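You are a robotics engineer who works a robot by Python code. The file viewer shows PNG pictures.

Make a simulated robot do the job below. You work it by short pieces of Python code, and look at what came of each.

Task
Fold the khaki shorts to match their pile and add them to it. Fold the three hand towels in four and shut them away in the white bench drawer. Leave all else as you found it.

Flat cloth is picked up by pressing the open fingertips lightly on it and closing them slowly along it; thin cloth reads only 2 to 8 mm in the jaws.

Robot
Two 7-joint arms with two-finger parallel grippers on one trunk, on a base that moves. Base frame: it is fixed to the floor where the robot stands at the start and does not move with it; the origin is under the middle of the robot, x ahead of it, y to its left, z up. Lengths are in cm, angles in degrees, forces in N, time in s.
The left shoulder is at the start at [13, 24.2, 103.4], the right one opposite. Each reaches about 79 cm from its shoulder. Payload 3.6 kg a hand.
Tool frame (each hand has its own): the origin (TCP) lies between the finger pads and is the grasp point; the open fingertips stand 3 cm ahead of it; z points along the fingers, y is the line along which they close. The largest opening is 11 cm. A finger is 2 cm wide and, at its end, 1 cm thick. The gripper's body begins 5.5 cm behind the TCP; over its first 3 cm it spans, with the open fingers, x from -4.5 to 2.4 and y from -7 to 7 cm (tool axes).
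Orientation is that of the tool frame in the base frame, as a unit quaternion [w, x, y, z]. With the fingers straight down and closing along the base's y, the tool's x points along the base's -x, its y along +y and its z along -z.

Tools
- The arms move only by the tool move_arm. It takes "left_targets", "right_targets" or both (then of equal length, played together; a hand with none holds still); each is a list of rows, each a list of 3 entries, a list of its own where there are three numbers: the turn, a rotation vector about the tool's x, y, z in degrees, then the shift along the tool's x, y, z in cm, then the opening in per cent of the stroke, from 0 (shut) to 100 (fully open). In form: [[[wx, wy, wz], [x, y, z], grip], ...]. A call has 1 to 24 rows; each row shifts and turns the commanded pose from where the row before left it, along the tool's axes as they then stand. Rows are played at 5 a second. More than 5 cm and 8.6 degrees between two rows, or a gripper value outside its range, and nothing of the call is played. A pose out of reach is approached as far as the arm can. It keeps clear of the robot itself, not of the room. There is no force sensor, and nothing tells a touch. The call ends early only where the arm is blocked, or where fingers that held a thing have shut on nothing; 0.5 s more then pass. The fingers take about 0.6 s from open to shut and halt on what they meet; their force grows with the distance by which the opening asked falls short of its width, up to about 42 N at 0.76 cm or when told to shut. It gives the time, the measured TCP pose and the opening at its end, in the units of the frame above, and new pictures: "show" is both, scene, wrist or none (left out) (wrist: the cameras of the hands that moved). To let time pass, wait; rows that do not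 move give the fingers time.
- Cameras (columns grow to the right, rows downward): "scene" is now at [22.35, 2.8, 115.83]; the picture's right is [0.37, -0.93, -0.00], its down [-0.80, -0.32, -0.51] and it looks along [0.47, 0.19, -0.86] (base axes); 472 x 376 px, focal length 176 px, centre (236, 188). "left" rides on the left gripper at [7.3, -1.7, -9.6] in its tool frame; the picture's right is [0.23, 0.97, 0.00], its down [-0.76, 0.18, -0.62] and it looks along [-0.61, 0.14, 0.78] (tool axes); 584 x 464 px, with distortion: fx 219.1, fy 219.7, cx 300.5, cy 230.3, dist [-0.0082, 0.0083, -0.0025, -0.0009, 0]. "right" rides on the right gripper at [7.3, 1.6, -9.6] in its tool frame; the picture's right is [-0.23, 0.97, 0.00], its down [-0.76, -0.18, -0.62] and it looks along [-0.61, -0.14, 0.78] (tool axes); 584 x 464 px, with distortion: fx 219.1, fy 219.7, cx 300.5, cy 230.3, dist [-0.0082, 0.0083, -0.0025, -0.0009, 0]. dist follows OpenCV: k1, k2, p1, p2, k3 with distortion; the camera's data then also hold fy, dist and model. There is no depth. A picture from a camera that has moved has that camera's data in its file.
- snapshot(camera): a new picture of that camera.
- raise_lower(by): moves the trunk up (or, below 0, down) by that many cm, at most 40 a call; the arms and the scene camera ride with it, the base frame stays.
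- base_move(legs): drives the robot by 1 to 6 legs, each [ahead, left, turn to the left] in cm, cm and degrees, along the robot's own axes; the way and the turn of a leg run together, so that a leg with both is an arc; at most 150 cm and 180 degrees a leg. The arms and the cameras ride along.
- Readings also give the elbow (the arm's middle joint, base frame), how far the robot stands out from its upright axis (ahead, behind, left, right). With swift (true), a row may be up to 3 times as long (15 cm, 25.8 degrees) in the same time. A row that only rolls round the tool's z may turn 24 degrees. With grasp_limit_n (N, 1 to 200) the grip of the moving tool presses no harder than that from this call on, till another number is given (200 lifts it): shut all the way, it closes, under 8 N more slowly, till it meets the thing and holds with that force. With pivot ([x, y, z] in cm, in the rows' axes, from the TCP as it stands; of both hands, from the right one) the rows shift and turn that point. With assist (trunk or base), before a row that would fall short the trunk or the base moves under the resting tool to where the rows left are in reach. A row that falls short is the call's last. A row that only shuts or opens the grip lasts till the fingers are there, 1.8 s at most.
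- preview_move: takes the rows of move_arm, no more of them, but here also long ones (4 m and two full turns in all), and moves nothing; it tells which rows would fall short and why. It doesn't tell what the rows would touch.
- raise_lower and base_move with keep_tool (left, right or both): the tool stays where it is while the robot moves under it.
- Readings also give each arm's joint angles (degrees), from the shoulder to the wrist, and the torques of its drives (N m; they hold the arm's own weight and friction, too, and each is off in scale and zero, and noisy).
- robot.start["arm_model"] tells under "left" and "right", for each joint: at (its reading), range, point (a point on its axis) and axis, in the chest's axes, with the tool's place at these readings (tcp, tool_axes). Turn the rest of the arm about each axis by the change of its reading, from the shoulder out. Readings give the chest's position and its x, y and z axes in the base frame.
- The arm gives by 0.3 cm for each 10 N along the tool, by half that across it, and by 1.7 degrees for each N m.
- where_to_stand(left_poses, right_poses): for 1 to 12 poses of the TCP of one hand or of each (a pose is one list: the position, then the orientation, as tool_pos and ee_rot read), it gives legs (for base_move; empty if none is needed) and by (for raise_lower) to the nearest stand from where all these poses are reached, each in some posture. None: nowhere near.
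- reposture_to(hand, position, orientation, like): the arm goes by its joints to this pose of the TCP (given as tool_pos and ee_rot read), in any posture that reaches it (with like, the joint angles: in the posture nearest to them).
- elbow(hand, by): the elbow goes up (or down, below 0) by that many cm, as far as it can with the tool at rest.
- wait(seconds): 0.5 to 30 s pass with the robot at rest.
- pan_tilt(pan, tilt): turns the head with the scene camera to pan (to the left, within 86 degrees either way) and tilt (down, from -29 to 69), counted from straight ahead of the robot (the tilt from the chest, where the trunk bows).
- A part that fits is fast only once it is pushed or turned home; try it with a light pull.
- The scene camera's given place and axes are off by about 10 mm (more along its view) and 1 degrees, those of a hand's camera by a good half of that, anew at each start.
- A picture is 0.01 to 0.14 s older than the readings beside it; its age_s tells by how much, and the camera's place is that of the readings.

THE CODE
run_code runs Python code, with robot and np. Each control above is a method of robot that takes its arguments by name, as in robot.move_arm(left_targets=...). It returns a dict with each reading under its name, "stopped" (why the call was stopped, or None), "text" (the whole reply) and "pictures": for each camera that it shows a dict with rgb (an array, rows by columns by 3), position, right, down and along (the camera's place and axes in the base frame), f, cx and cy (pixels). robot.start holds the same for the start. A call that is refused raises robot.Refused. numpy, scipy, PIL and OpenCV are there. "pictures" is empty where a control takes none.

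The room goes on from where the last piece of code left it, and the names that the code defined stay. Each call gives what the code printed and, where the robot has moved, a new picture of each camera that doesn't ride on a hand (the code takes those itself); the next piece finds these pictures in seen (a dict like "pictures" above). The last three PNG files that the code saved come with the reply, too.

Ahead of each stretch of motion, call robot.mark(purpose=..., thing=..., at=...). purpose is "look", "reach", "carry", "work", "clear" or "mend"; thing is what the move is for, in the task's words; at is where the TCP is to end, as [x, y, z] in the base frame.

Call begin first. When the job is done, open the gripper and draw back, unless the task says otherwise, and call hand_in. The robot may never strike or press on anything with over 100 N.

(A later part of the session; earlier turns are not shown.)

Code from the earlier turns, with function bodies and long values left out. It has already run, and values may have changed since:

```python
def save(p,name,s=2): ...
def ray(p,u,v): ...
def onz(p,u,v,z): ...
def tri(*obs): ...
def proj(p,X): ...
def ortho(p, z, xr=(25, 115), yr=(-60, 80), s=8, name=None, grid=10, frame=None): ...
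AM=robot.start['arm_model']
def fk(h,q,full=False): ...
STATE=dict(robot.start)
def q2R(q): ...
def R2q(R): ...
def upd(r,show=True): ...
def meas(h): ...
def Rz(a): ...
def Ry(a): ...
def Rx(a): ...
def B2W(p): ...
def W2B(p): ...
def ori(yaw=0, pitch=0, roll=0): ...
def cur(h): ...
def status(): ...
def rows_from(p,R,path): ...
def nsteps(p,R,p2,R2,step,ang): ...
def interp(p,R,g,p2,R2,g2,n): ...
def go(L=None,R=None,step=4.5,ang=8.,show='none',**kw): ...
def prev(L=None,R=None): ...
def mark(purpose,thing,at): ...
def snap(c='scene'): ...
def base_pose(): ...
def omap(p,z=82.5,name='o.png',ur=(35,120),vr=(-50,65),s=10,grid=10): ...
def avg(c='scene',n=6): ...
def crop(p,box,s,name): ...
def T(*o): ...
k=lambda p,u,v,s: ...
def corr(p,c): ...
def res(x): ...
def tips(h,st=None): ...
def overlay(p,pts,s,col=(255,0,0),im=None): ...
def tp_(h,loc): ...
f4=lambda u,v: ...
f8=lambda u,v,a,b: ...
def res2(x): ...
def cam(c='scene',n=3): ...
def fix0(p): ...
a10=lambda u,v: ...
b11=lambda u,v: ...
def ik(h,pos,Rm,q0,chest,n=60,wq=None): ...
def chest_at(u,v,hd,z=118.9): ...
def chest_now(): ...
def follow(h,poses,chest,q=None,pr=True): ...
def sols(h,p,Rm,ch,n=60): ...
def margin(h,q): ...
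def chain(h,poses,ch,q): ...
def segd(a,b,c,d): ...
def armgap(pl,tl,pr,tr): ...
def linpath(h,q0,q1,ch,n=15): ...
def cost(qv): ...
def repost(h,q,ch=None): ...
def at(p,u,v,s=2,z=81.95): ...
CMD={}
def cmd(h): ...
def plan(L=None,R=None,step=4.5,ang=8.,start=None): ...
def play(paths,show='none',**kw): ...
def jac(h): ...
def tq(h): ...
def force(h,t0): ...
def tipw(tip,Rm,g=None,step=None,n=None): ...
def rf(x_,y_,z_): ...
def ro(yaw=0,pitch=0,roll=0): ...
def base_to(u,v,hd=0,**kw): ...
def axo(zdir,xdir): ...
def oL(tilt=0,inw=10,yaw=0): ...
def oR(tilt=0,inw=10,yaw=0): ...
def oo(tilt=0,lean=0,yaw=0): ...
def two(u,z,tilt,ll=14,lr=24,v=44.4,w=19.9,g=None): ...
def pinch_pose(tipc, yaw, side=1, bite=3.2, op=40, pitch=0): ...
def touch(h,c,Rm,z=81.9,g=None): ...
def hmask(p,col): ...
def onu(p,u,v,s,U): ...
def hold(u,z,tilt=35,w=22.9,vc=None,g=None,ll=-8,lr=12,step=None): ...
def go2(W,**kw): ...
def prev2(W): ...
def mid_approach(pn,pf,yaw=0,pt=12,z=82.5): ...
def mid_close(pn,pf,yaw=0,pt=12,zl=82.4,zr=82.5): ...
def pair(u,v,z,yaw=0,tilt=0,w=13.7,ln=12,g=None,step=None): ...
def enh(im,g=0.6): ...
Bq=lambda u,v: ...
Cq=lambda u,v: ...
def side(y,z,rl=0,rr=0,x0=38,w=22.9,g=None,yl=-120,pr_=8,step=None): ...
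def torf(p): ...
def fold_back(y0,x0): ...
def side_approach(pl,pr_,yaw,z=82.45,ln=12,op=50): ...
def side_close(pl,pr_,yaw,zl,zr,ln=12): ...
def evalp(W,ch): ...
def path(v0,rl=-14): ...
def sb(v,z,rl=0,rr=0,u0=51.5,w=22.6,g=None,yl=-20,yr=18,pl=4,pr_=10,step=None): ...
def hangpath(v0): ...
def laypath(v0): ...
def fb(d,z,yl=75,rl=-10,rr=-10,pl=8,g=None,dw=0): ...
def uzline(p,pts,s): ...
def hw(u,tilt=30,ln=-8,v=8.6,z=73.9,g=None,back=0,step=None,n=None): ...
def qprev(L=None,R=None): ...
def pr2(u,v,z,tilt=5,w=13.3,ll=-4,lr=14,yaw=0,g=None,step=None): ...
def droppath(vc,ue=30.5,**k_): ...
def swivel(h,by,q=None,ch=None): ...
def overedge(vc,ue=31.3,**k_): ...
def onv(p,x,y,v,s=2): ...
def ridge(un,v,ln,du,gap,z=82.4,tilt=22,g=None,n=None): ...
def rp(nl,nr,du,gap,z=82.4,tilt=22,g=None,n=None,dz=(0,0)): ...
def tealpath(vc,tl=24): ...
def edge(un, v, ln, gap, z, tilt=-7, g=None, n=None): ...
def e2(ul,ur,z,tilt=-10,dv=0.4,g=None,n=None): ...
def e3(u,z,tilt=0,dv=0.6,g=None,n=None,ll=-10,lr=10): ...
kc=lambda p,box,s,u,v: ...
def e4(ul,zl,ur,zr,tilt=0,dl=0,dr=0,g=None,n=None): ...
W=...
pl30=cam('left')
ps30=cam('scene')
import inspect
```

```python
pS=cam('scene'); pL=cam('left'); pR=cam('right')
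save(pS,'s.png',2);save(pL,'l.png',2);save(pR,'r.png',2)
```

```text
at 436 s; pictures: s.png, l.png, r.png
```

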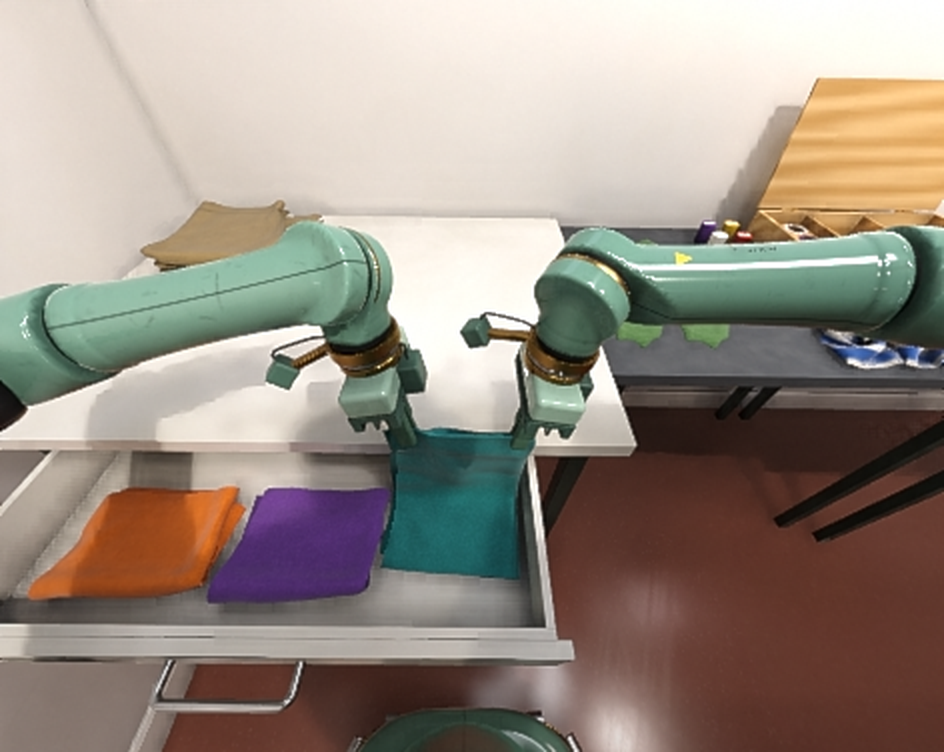

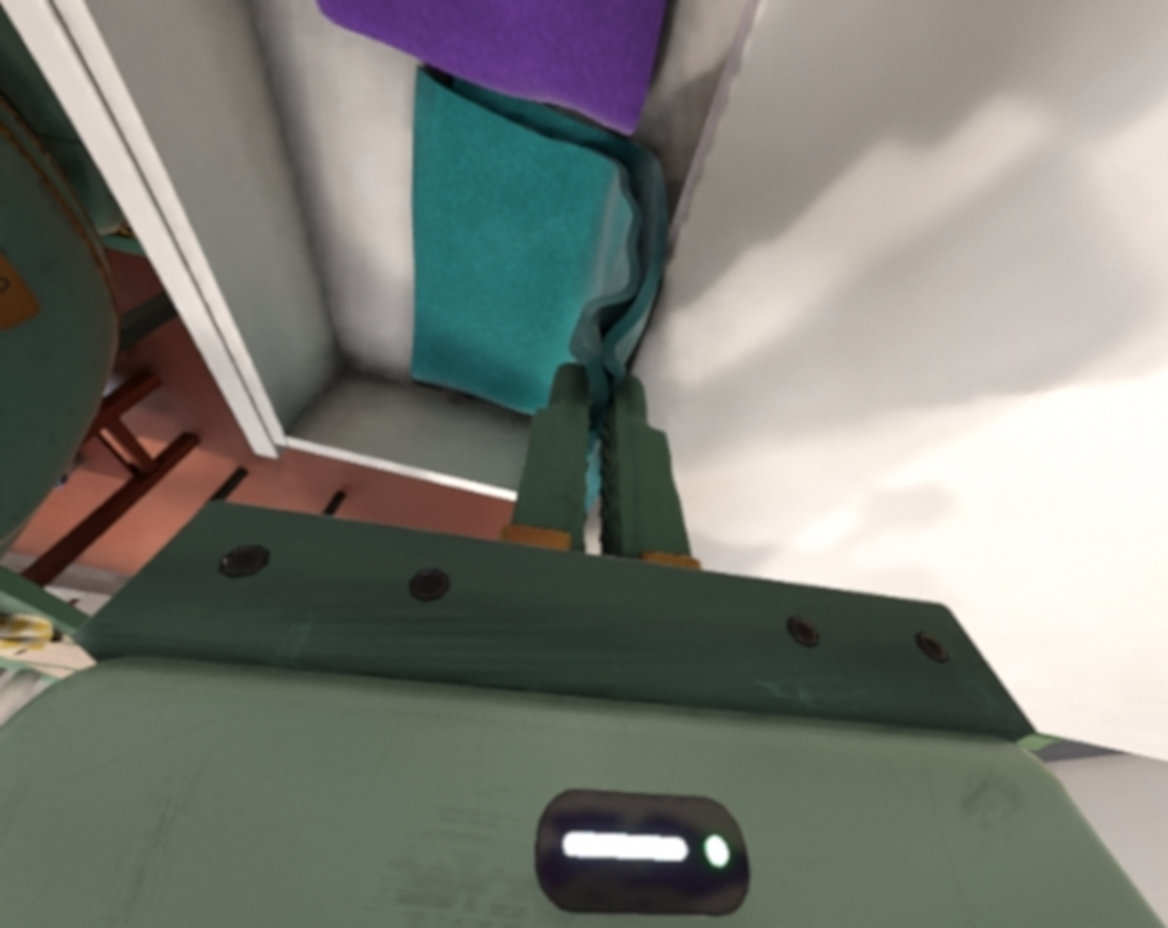

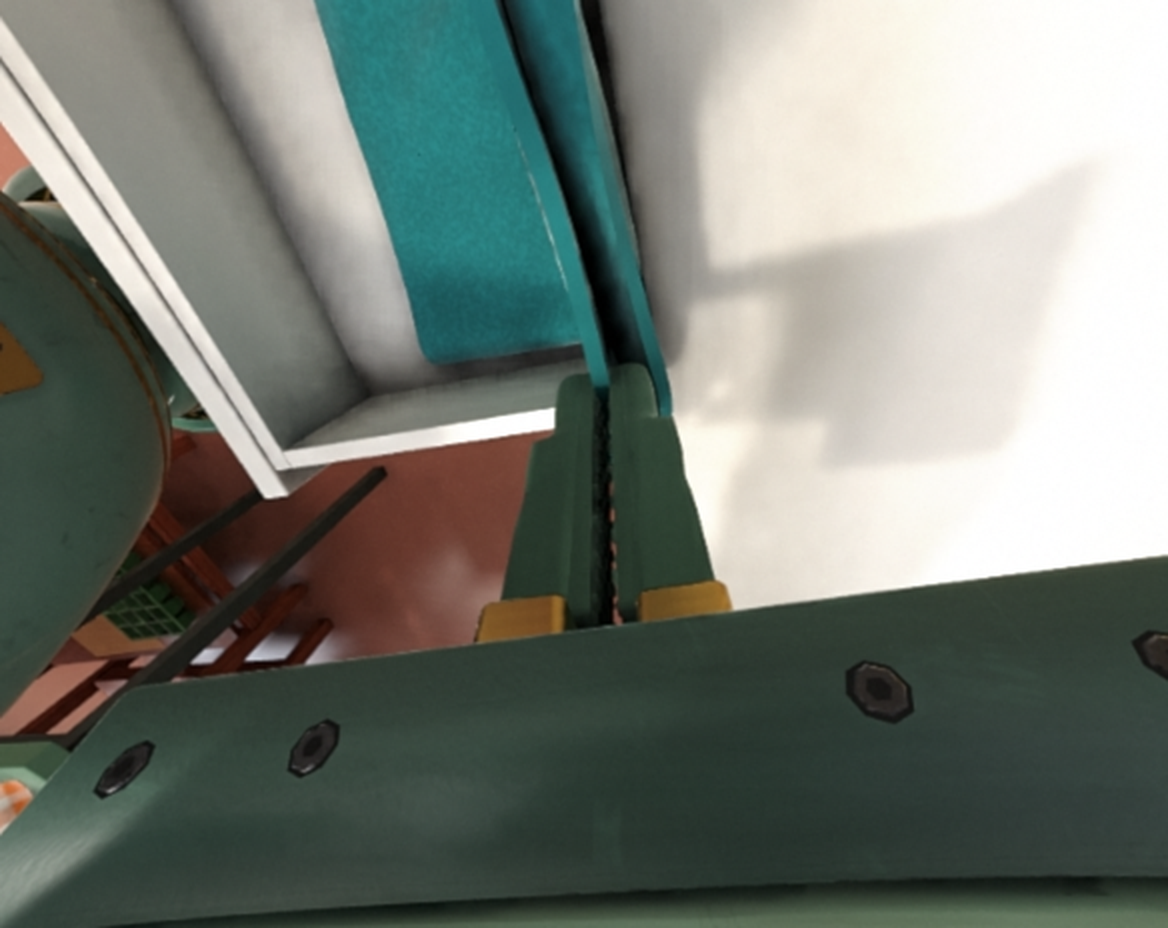

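```python
W=[e4(40,83.2,39.5,82.7,0,0,0),e4(36.9,79.5,35.8,79.4,4,0.4,0.4),e4(35.2,76,33.8,76,5,0.7,0.6)]
ok=prev2(W)
if ok:
    mark('work','teal hand towel',(35,-7.6,79))
    go2(W,step=2.6)
    status()
    pS=cam('scene'); pL=cam('left'); pR=cam('right')
    save(pS,'s.png',2);save(pL,'l.png',2);save(pR,'r.png',2)
```

```text
every row is in reach
left p [34.87 -7.02 79.05] z [ 0.09 -0.17 -0.98] y [1.   0.   0.09] w 0.59 q [78.1, 37.1, -87.1, 132.9, 91.8, -102.3, 35.7] elb [32.6  25.27 96.71]
right p [ 33.48 -21.15  79.08] z [ 0.09  0.17 -0.98] y [ 1.   -0.    0.09] w 0.26 q [101.4, 27.6, -111.1, 132.7, -138.9, 80.1, -2.5] elb [ 37.71 -51.7  105.79]
base [ -1.95 -15.65] 0.4 chest [  6.91 -15.5  108.85] out [46.0, 32.0, 47.0, 43.0] t 437.7
at 438 s; pictures: scene, s.png, l.png, r.png
```

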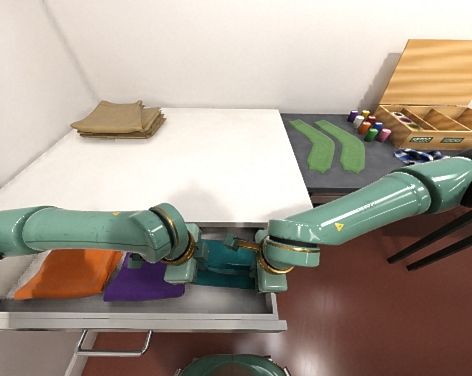

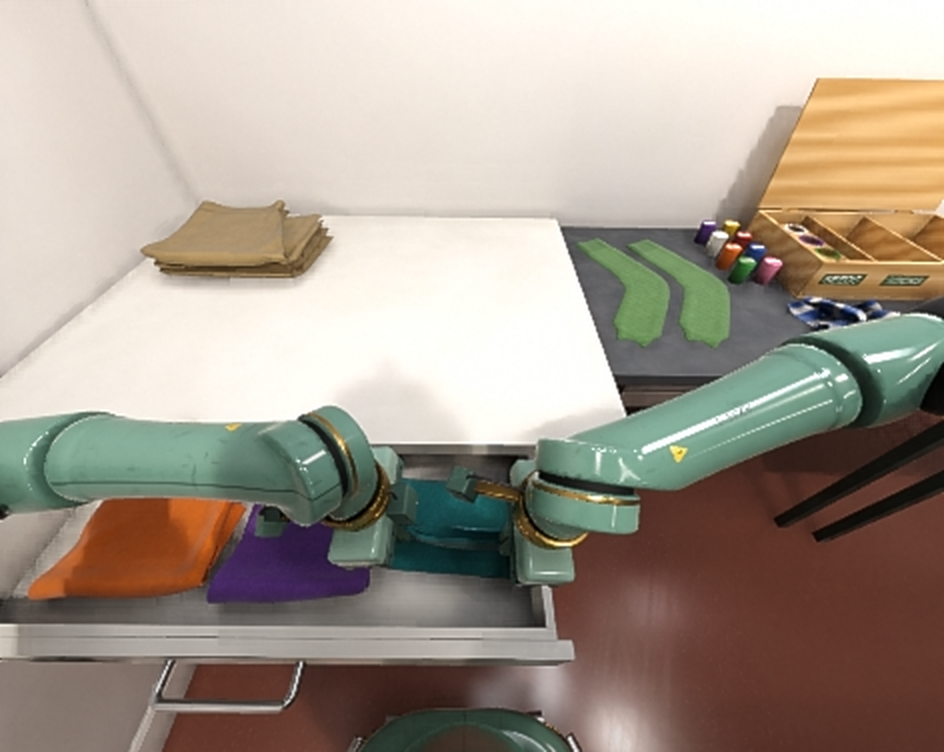

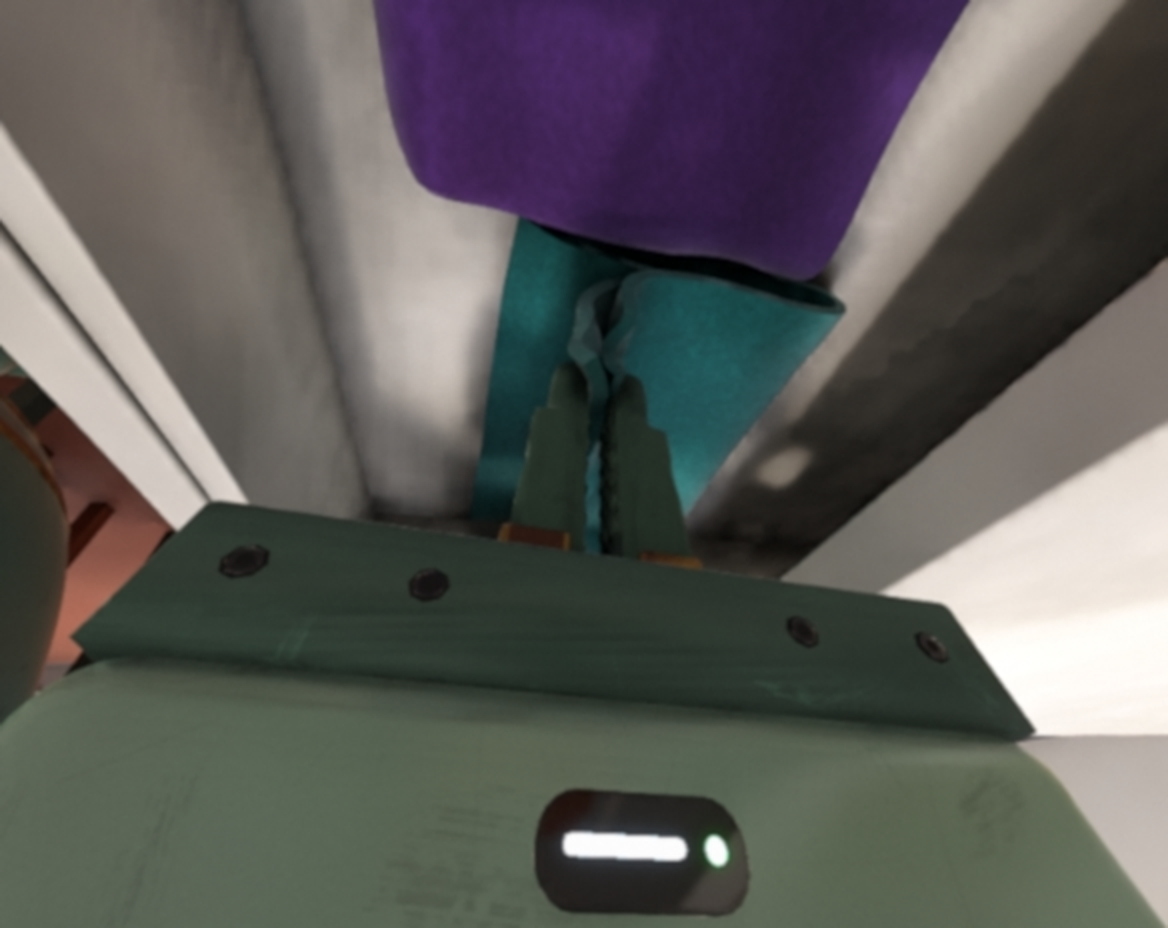

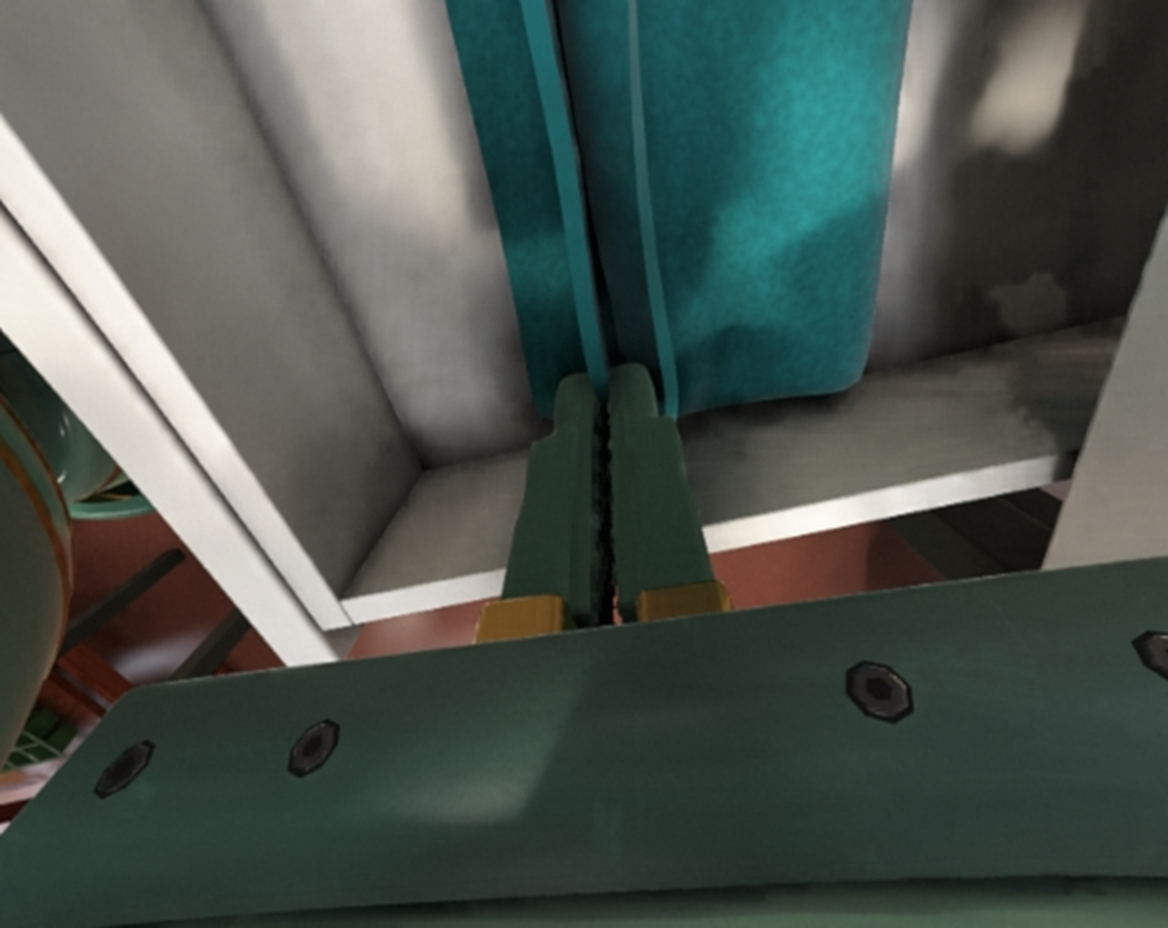

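```python
for nm,p,pts in (('R',pR,[(540,412,71.3),(445,0,71.3),(862,378,72.5),(910,0,72.5),(672,415,77.5),(632,0,77.5),(600,385,77.5),(535,0,77.5)]),('L',pL,[(520,220,71.3),(472,515,71.3),(843,308,72.8),(690,512,72.8),(640,272,75),(590,290,76.5),(815,277,72.5),(430,190,72.5)])):
    for x,y,z in pts: print(nm,x,y,np.round(at(p,x,y,2,z),1))
print(T(k(pR,862,378,2),k(pS,505,482,2)))
im=enh(crop(pS,(150,215,310,310),6,'c.png'));im.save('c.png')
```

```text
R 540 412 [ 30.9 -22.3  71.3]
R 445 0 [ 31.7 -10.3  71.3]
R 862 378 [ 43.2 -23.5  72.5]
R 910 0 [ 43.7 -13.2  72.5]
R 672 415 [ 35.2 -21.   77.5]
R 632 0 [ 35.7 -13.2  77.5]
R 600 385 [ 33.6 -19.8  77.5]
R 535 0 [ 34.  -12.8  77.5]
L 520 220 [32.1 -4.8 71.3]
L 472 515 [ 30.7 -22.9  71.3]
L 843 308 [43.8 -4.7 72.8]
L 690 512 [ 43.3 -18.2  72.8]
L 640 272 [35.6 -3.9 75. ]
L 590 290 [34.2 -4.  76.5]
L 815 277 [42.3 -4.  72.5]
L 430 190 [29.6 -4.  72.5]
(array([ 40.79, -21.1 ,  77.45]), [0.57, 0.57])
at 438 s; pictures: c.png
```

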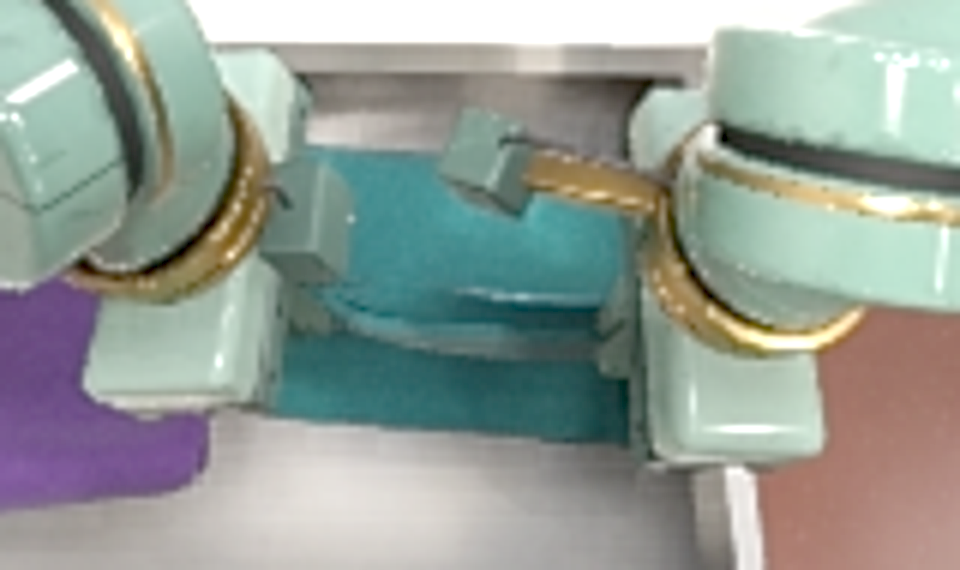

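```python
W=[e4(34.8,74.0,33.3,73.9,5,0.8,0.6)]
W2=[e4(33.5,74.1,32.0,74.0,5,0.8,0.6,28,4)]
if prev2(W+W2):
    mark('work','teal hand towel',(34.5,-7,77))
    go2(W,step=1.5)
    mark('clear','teal hand towel',(33.2,-7,77))
    go2(W2,step=1.5)
    status()
    pS=cam('scene'); pL=cam('left'); pR=cam('right')
    save(pL,'l.png',2);save(pR,'r.png',2);enh(crop(pS,(150,215,310,310),6,'c.png')).save('c.png')
```

```text
every row is in reach
left p [33.24 -6.98 77.1 ] z [ 0.09 -0.18 -0.98] y [1.   0.   0.09] w 3.08 q [74.6, 37.3, -89.2, 134.3, 86.4, -101.7, 36.9] elb [31.77 25.29 95.22]
right p [ 31.81 -21.13  77.09] z [ 0.08  0.18 -0.98] y [ 1.   -0.    0.09] w 3.06 q [98.2, 26.5, -113.4, 133.6, -144.3, 80.5, 0.9] elb [ 37.7  -51.1  104.09]
base [ -1.96 -15.64] 0.4 chest [  6.91 -15.51 108.85] out [47.0, 32.0, 47.0, 43.0] t 439.7
at 440 s; pictures: scene, l.png, r.png, c.png
```

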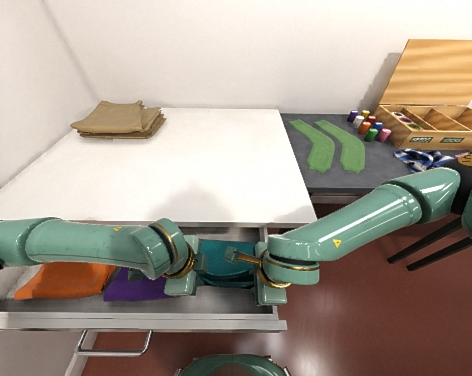

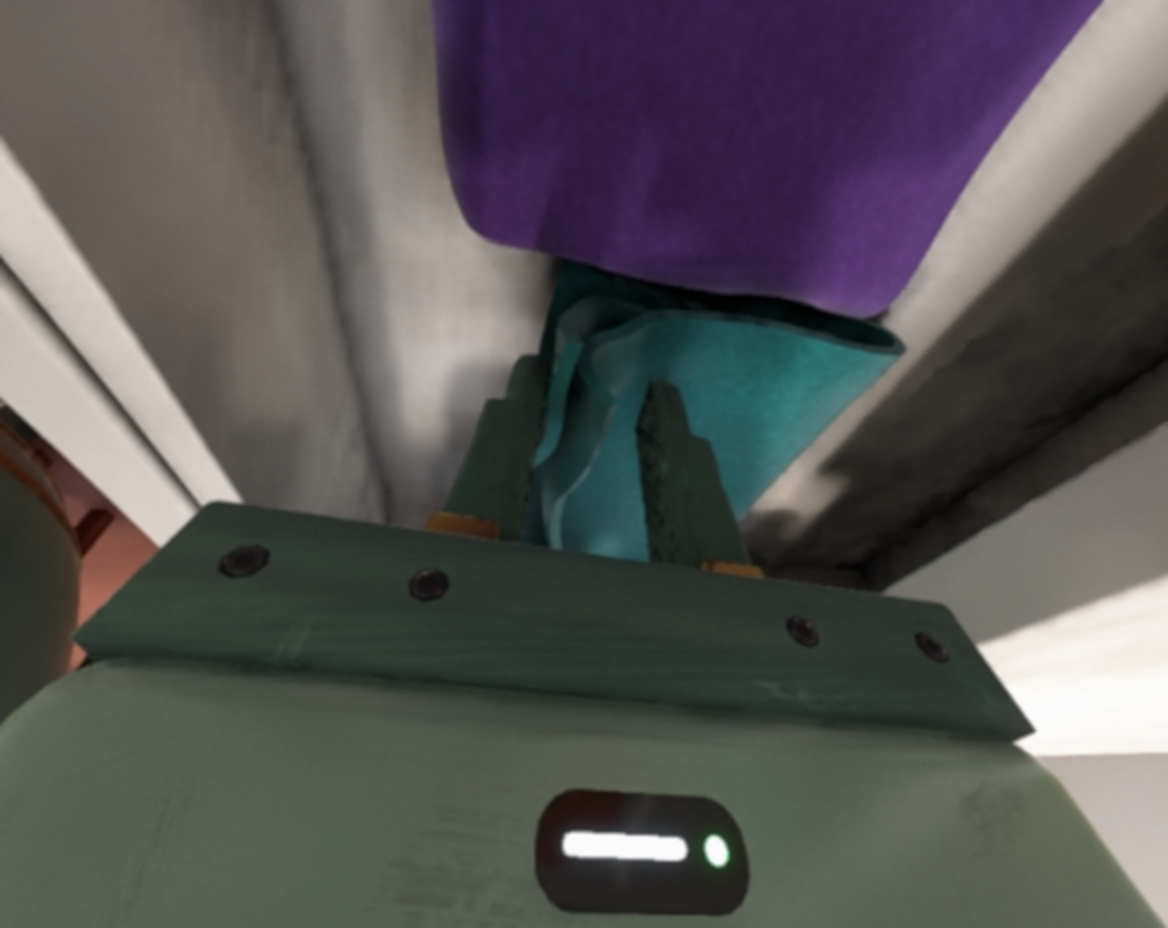

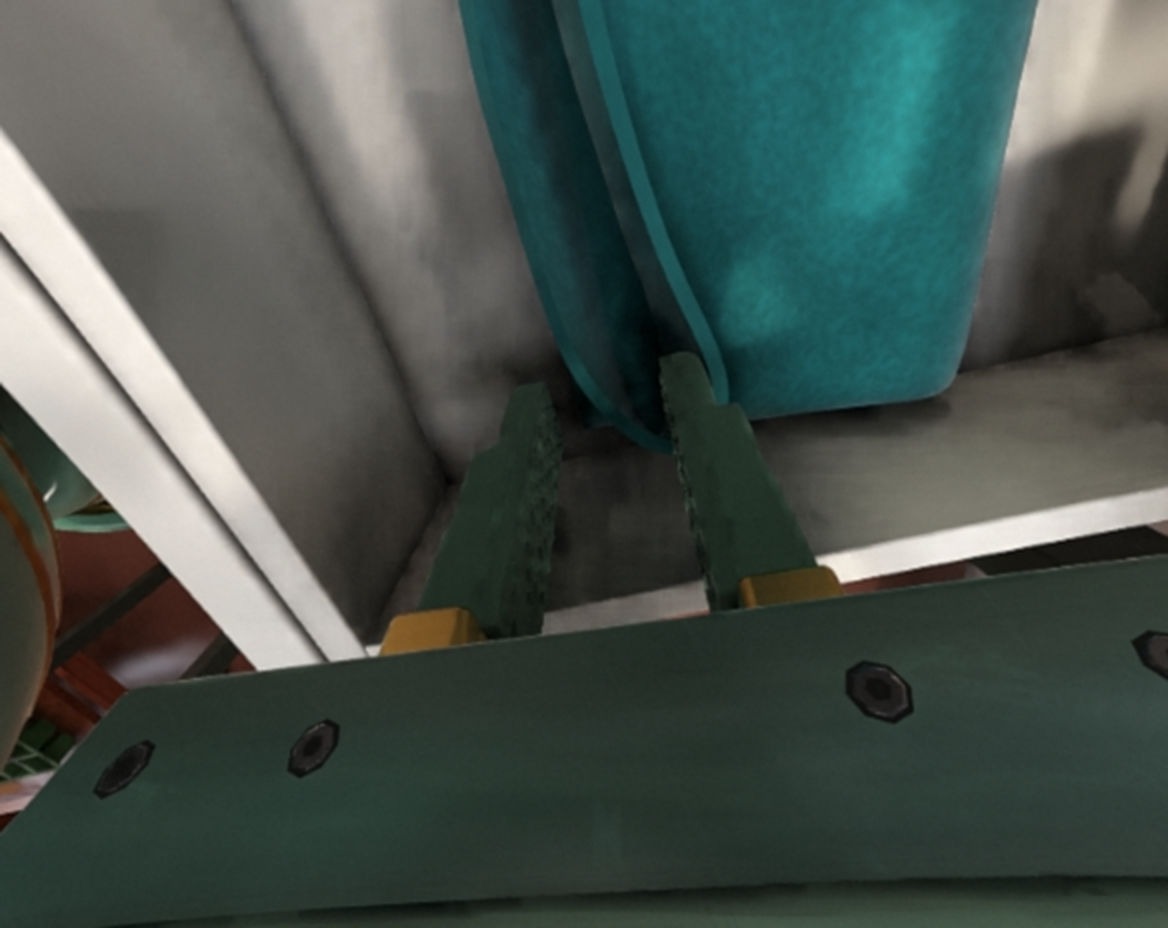

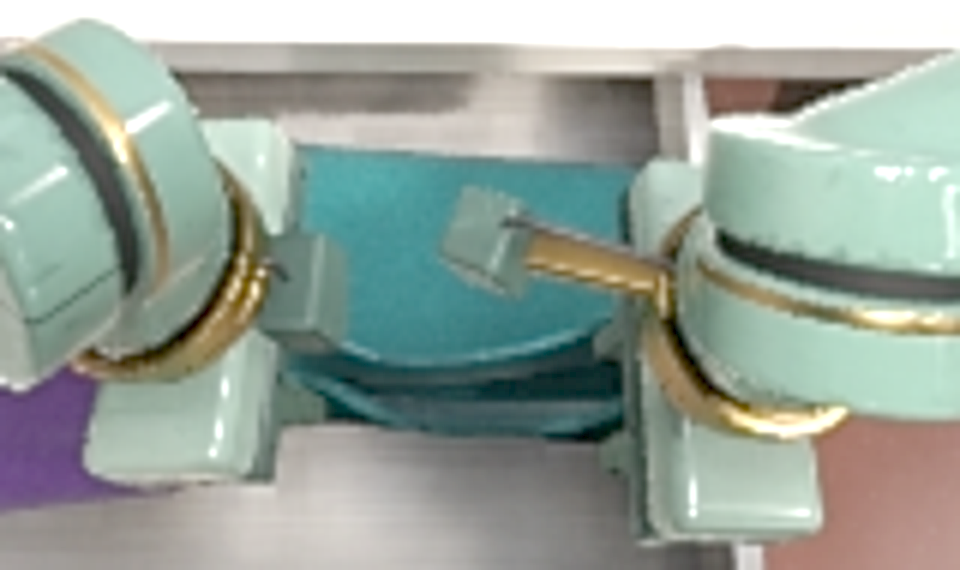

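```python
W=[e4(32.8,76.3,31.3,76.3,2,0.8,0.6),e4(33.2,80,31.8,80,-3,0.8,0.6),e4(37,86,36,86,-8,1.5,0)]
if prev2(W):
    mark('clear','teal hand towel',(37,-6,89))
    go2(W,step=2.2)
    status()
    pS=cam('scene'); pL=cam('left'); pR=cam('right')
    save(pL,'l.png',2);save(pR,'r.png',2);enh(crop(pS,(150,215,310,310),6,'c.png')).save('c.png')
```

```text
every row is in reach
left p [37.42 -6.27 88.88] z [-0.13 -0.18 -0.98] y [ 0.99  0.   -0.13] w 3.08 q [94.9, 37.5, -81.3, 124.4, 126.8, -105.2, 30.1] elb [ 34.84  25.42 104.41]
right p [ 36.37 -21.78  89.09] z [-0.13  0.18 -0.97] y [ 0.99 -0.   -0.14] w 3.06 q [110.2, 32.3, -97.5, 124.1, -106.2, 87.1, -24.6] elb [ 36.69 -53.86 110.8 ]
base [ -1.96 -15.64] 0.4 chest [  6.92 -15.52 108.84] out [48.0, 32.0, 47.0, 45.0] t 442.4
at 442 s; pictures: scene, l.png, r.png, c.png
```

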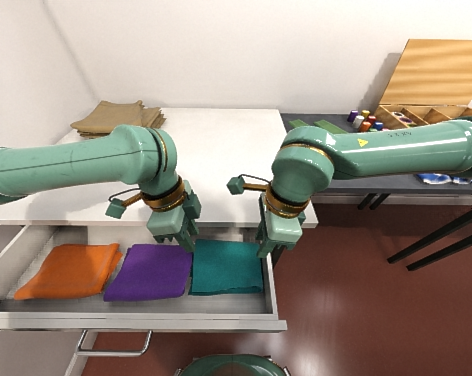

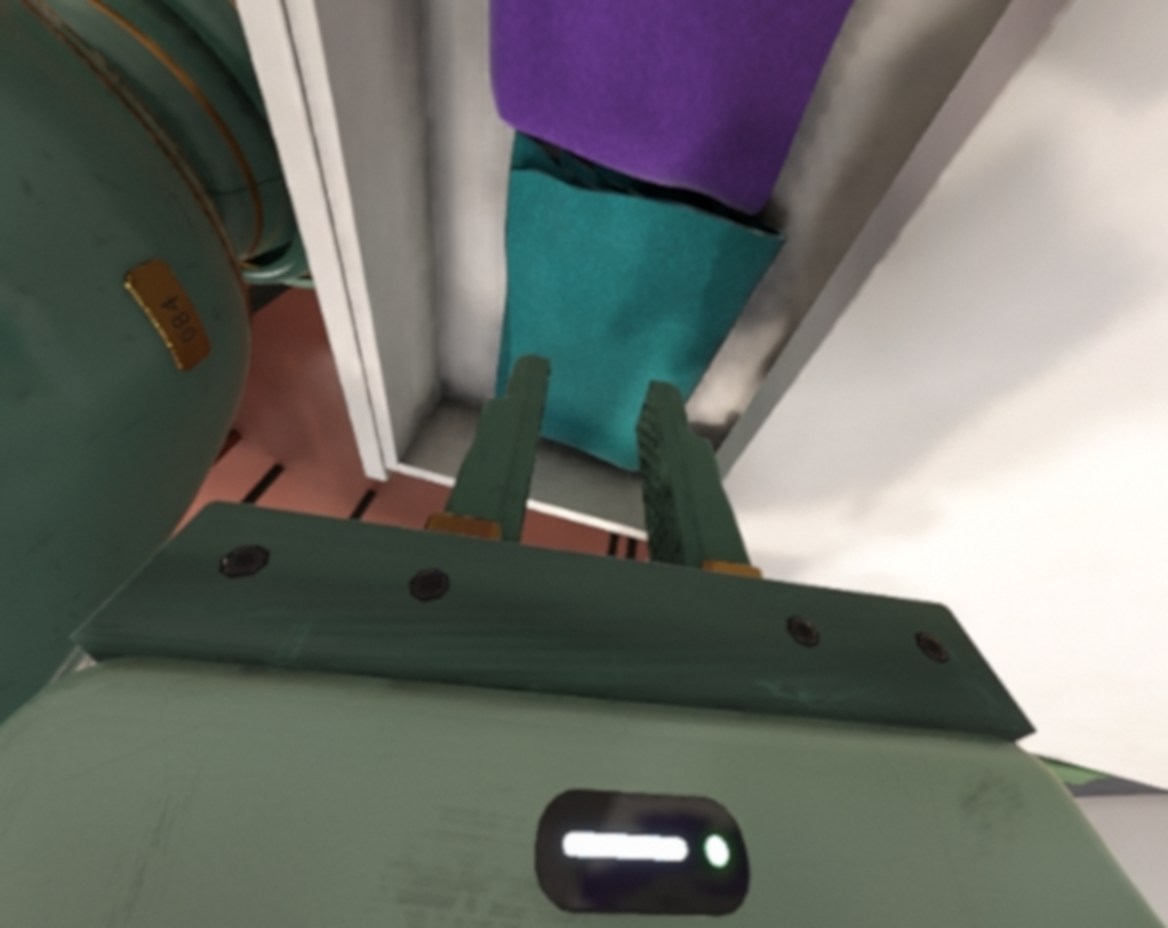

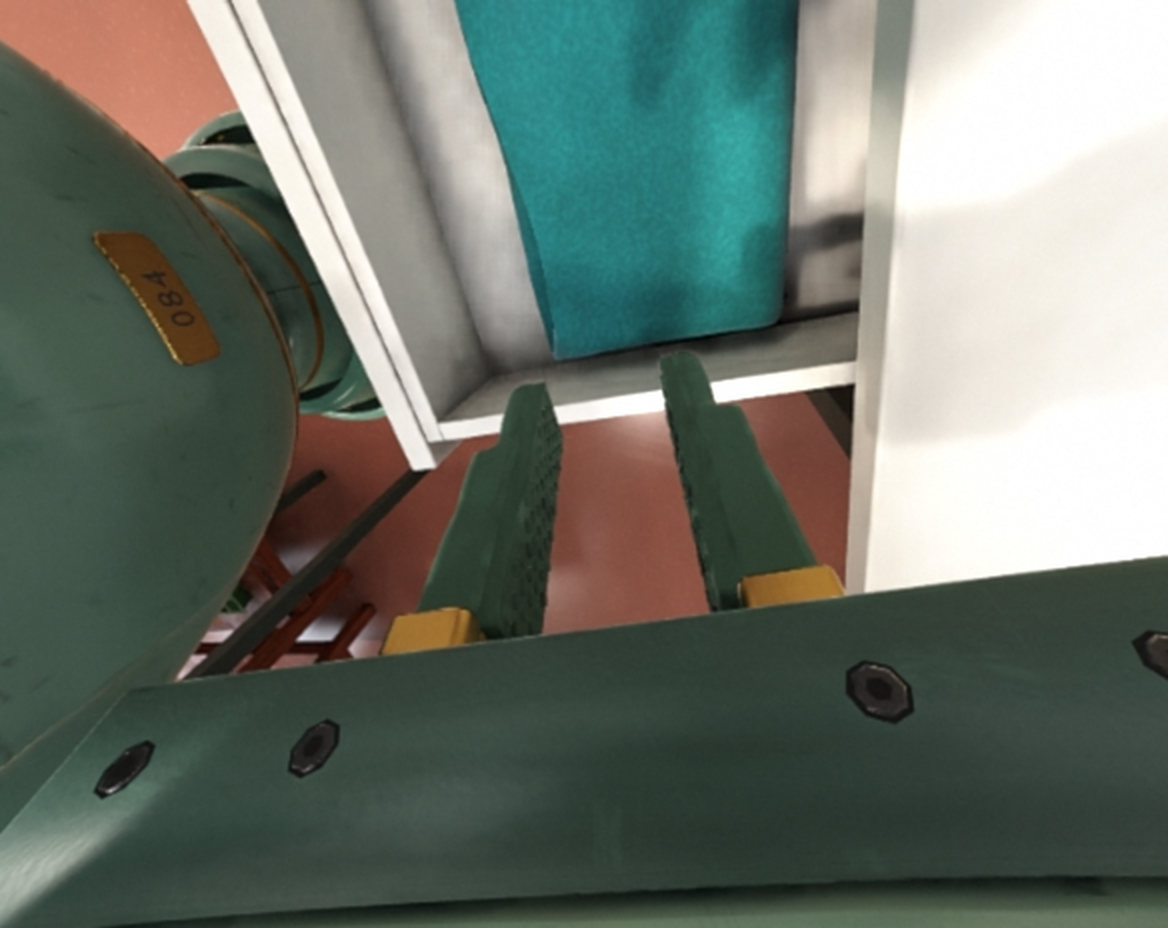

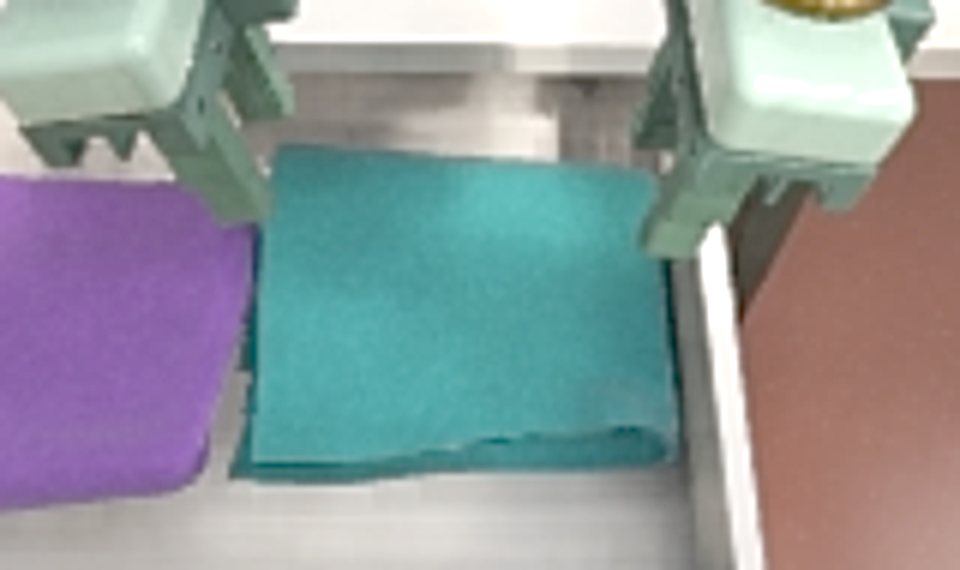

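```python
pS=cam('scene',6)
omap(pS,72.5,'o.png',ur=(15,50),vr=(-32,48),s=14,grid=5)
box=(0,215,300,340)
enh(crop(pS,box,4,'c2.png'),0.7).save('c2.png')
b=(150,215,310,310)
print('top right corner', T(kc(pS,b,6,668,440),k(pR,556,358,2)))
print('gape', T(kc(pS,b,6,625,425),k(pR,548,300,2)))
print('far right', T(kc(pS,b,6,655,178),k(pR,780,320,2)))
print('near left', T(kc(pS,b,6,253,460),k(pL,511,171,2)))
print('far left', T(kc(pS,b,6,278,148),k(pL,783,236,2)))
enh(crop(pR,(220,0,420,200),5,'c3.png'),0.8).save('c3.png')
```

```text
top right corner (array([ 30.64, -22.78,  74.14]), [0.09, 0.09])
gape (array([ 31.11, -20.35,  74.3 ]), [0.59, 0.59])
far right (array([ 42.9 , -23.52,  72.  ]), [0.01, 0.01])
near left (array([30.05, -5.61, 73.14]), [0.02, 0.02])
far left (array([43.68, -4.59, 73.24]), [0.05, 0.05])
at 442 s; pictures: o.png, c2.png, c3.png
```

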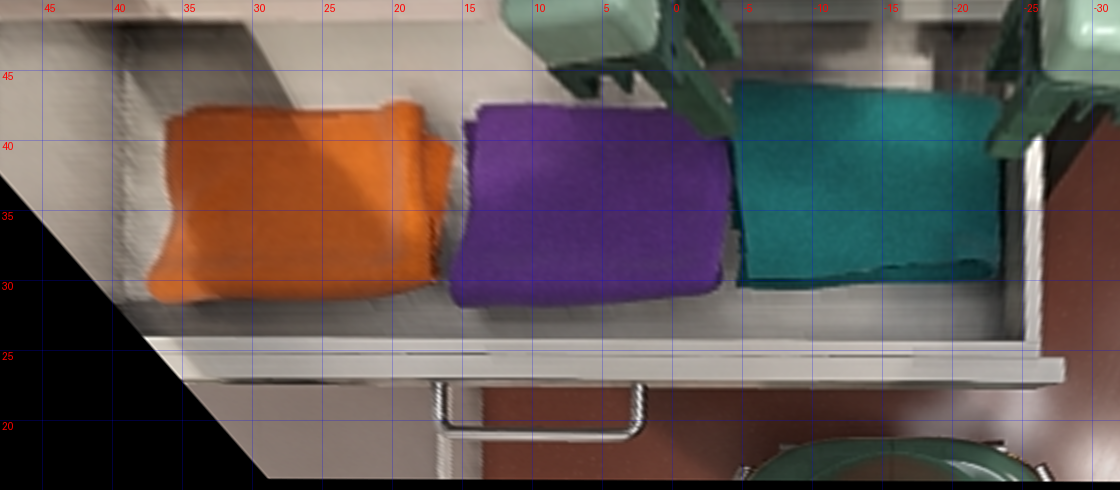

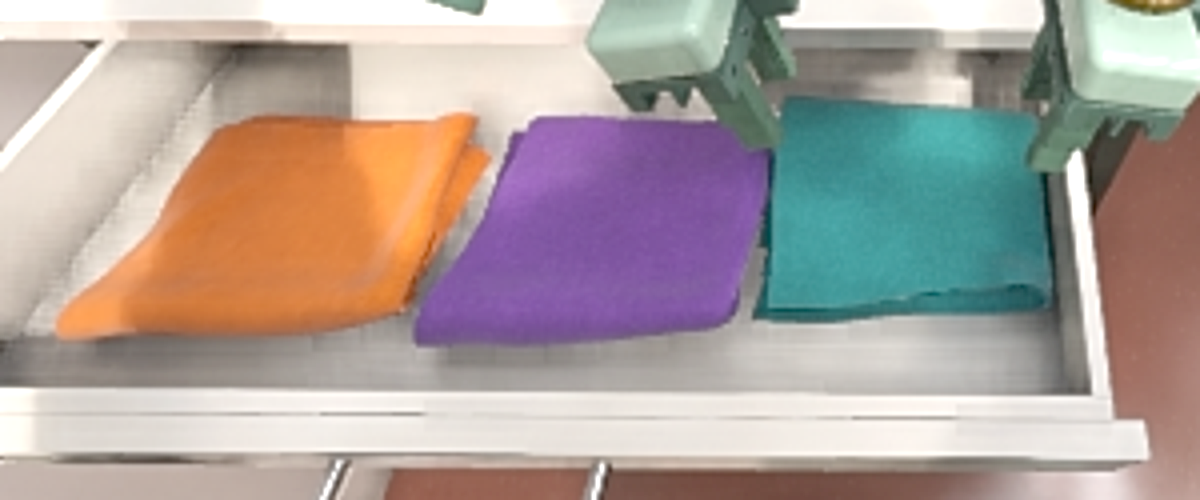

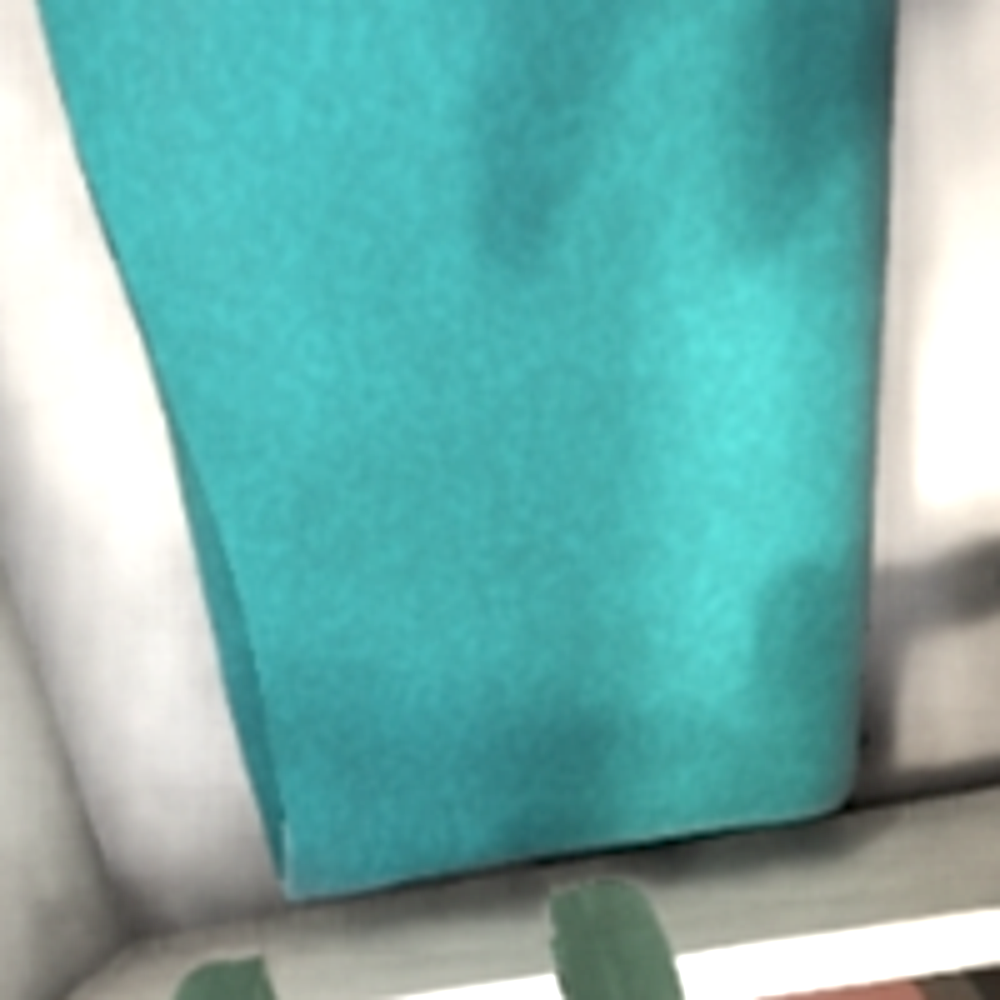

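```python
b=(0,215,300,340)
for x,y in ((82,353),(140,354),(110,353.5)):
    print(at(pS,x,y,1,73.9))
enh(crop(pS,(60,315,180,376),8,'c.png'),0.9).save('c.png')
```

```text
[18.98 14.23 73.9 ]
[18.81  2.69 73.9 ]
[18.89  8.67 73.9 ]
at 442 s; pictures: c.png
```

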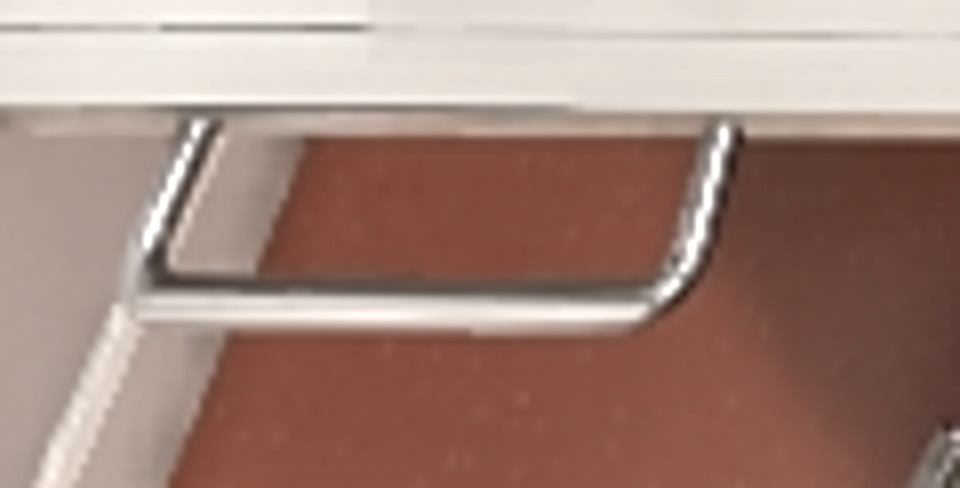

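```python
def pathW(dz):
    return [(tipw((30,0,86+dz*0.6),oo(0,-10)),None),(tipw((20,8,84),oo(10,-10)),None),(hw(18.9,back=5),None),(hw(18.9),None),(hw(25),None),(hw(33),None),(hw(42.2),None),(hw(42.2,back=5),None)]
for (u,v,z) in ((-2,-15.6,121),(-2,-15.6,124),(-3.5,-5,121),(-10,-15.6,121),(-10,-15.6,118),(-22,-15.6,109),(-16,-15.6,115)):
    print((u,v,z),evalp(pathW(z-109),chest_at(u,v,0,z)))
follow('left',[(w[0][0],w[0][1]) for w in pathW(12)],chest_at(-2,-15.6,0,121))
print(AM['left']['range'])
```

```text
(-2, -15.6, 121) l err 4.5 d 25-41 elbv 38 lim 2 | r err 0.0 d 99-0 elbv -99 lim 99
(-2, -15.6, 124) l err 1.9 d 25-44 elbv 38 lim 2 | r err 0.0 d 99-0 elbv -99 lim 99
(-3.5, -5, 121) l err 2.9 d 25-43 elbv 40 lim 2 | r err 0.0 d 99-0 elbv -99 lim 99
(-10, -15.6, 121) l err 0.0 d 26-47 elbv 37 lim 3 | r err 0.0 d 99-0 elbv -99 lim 99
(-10, -15.6, 118) l err 1.9 d 25-44 elbv 38 lim 2 | r err 0.0 d 99-0 elbv -99 lim 99
(-22, -15.6, 109) l err 2.7 d 25-47 elbv 38 lim 2 | r err 0.0 d 99-0 elbv -99 lim 99
(-16, -15.6, 115) l err 1.1 d 25-46 elbv 38 lim 2 | r err 0.0 d 99-0 elbv -99 lim 99
left [30.    0.52 96.15] err 0.0 [ 78.  54. -83. 138. 108. -99.  24.] elb [ 24.  32. 114.] sh-wr 26.9
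left [19.49  8.52 86.91] err 4.5 [ 37.  78. -77. 142.  66. -69.  -4.] elb [  9.  38. 113.] sh-wr 25.1
left [15.85  9.46 79.17] err 0.0 [  8.  73. -85. 141.  -8. -72.  29.] elb [  5.  38. 109.] sh-wr 25.7
left [18.33  8.76 74.89] err 0.0 [ 11.  67. -84. 131.  -6. -67.  26.] elb [  5.  36. 106.] sh-wr 30.1
left [24.43  8.76 74.89] err 0.0 [ 20.  65. -81. 128.   6. -64.  19.] elb [  8.  36. 105.] sh-wr 31.7
left [32.43  8.76 74.89] err 0.0 [ 30.  61. -79. 120.  21. -60.   8.] elb [ 12.  34. 105.] sh-wr 35.2
left [41.63  8.76 74.89] err 0.0 [ 42.  54. -79. 106.  35. -55.  -5.] elb [ 16.  32. 104.] sh-wr 40.9
left [39.15  9.46 79.17] err 0.0 [ 42.  61. -78. 117.  38. -61.  -1.] elb [ 15.  34. 107.] sh-wr 36.2
[[-66.0, 170.0], [-23.0, 147.0], [-147.0, 147.0], [2.0, 144.0], [-164.0, 164.0], [-164.0, 164.0], [-172.0, 172.0]]
at 442 s; pictures: none, as the robot has not moved
```

```python
W=[(tipw((27,2,84),oo(-2,-10),22),None),(tipw((19.5,7.5,82.6),oo(8,-10)),None),(tipw((17.2,8.9,79.5),oo(22,-9)),None),(hw(18.9,back=4.3),None)]
print(evalp(W,chest_at(-2,-15.6,0,123)))
follow('left',[(w[0][0],w[0][1]) for w in W],chest_at(-2,-15.6,0,123))
```

```text
l err 1.8 d 25-30 elbv 38 lim 2 | r err 0.0 d 99-0 elbv -99 lim 99
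left [27.1   2.52 86.95] err 0.0 [ 58.  56. -87. 132.  85. -88.  12.] elb [ 19.  33. 111.] sh-wr 30.0
left [19.09  8.02 85.53] err 1.8 [ 37.  74. -85. 142.  55. -72.   6.] elb [ 10.  38. 113.] sh-wr 25.1
left [16.09  9.37 82.25] err 0.9 [ 13.  75. -83. 142.   9. -67.  20.] elb [  5.  38. 112.] sh-wr 25.1
left [16.2   9.36 78.57] err 0.0 [  7.  70. -84. 135.  -7. -69.  28.] elb [  4.  37. 109.] sh-wr 28.4
at 442 s; pictures: none, as the robot has not moved
```

```python
print(evalp(W,chest_at(-2,-15.6,0,125)))
mark('reach','white bench drawer handle',(18.3,8.8,74.9))
r=upd(robot.raise_lower(by=16,keep_tool='left'));CMD.clear()
print(r['stopped']);status()
print(evalp(W,chest_now()))
W=[(tipw((27,2,84),oo(-2,-10),22),None),(tipw((19.5,7.5,82.6),oo(8,-10)),None),(tipw((17.2,8.9,79.5),oo(22,-9)),None),(hw(18.9,back=4.3),None)]
prev([w[0] for w in W]+[hw(18.9),hw(30),hw(42.3)],None)
```

```text
l err 0.0 d 25-32 elbv 38 lim 2 | r err 0.0 d 99-0 elbv -99 lim 99
None
left p [37.4  -6.25 88.85] z [-0.14 -0.18 -0.97] y [ 0.99 -0.   -0.14] w 3.08 q [65.4, 32.5, -83.8, 102.7, 102.4, -94.4, 7.3] elb [ 27.5   23.01 111.  ]
right p [ 36.41 -21.77 104.98] z [-0.14  0.18 -0.97] y [ 0.99 -0.   -0.14] w 3.06 q [100.2, 30.6, -97.6, 112.2, -104.9, 89.1, -35.7] elb [ 31.75 -53.   126.58]
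base [ -1.95 -15.65] 0.4 chest [  1.45 -15.54 124.92] out [48.0, 32.0, 45.0, 44.0] t 445.5
l err 0.4 d 25-31 elbv 38 lim 2 | r err 0.0 d 99-0 elbv -99 lim 99
every row is in reach
at 446 s; pictures: scene
```

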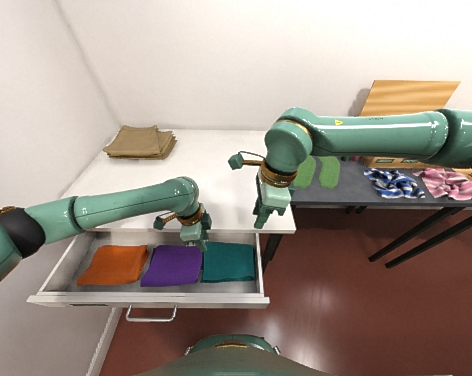

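```python
pS2=cam('scene',4)
print('front top', T(k(pS2,269,298,1),k(pS,286,319.5,1)), 'bar', T(k(pS2,127,319,1),k(pS,78,352,1)))
mark('reach','white bench drawer handle',(16.2,9.4,78.6))
r=go([w[0] for w in W],None,step=3.5)
status()
pL=cam('left');save(pL,'l.png',2)
```

```text
front top (array([ 24.14, -27.19,  75.98]), [0.06, 0.06]) bar (array([19.13, 15.96, 72.57]), [0.03, 0.03])
left p [16.21  9.33 78.62] z [ 0.5  -0.13 -0.86] y [0.87 0.   0.5 ] w 2.4 q [17.0, 67.5, -95.3, 131.3, -8.6, -69.5, 33.0] elb [  5.75  36.34 110.41]
right p [ 36.37 -21.75 105.05] z [-0.13  0.18 -0.97] y [ 0.99 -0.   -0.14] w 3.06 q [100.3, 30.7, -97.6, 112.3, -104.9, 89.1, -35.7] elb [ 31.75 -53.01 126.69]
base [ -1.96 -15.64] 0.4 chest [  1.42 -15.52 124.9 ] out [46.0, 32.0, 58.0, 44.0] t 448.2
at 448 s; pictures: scene, l.png
```

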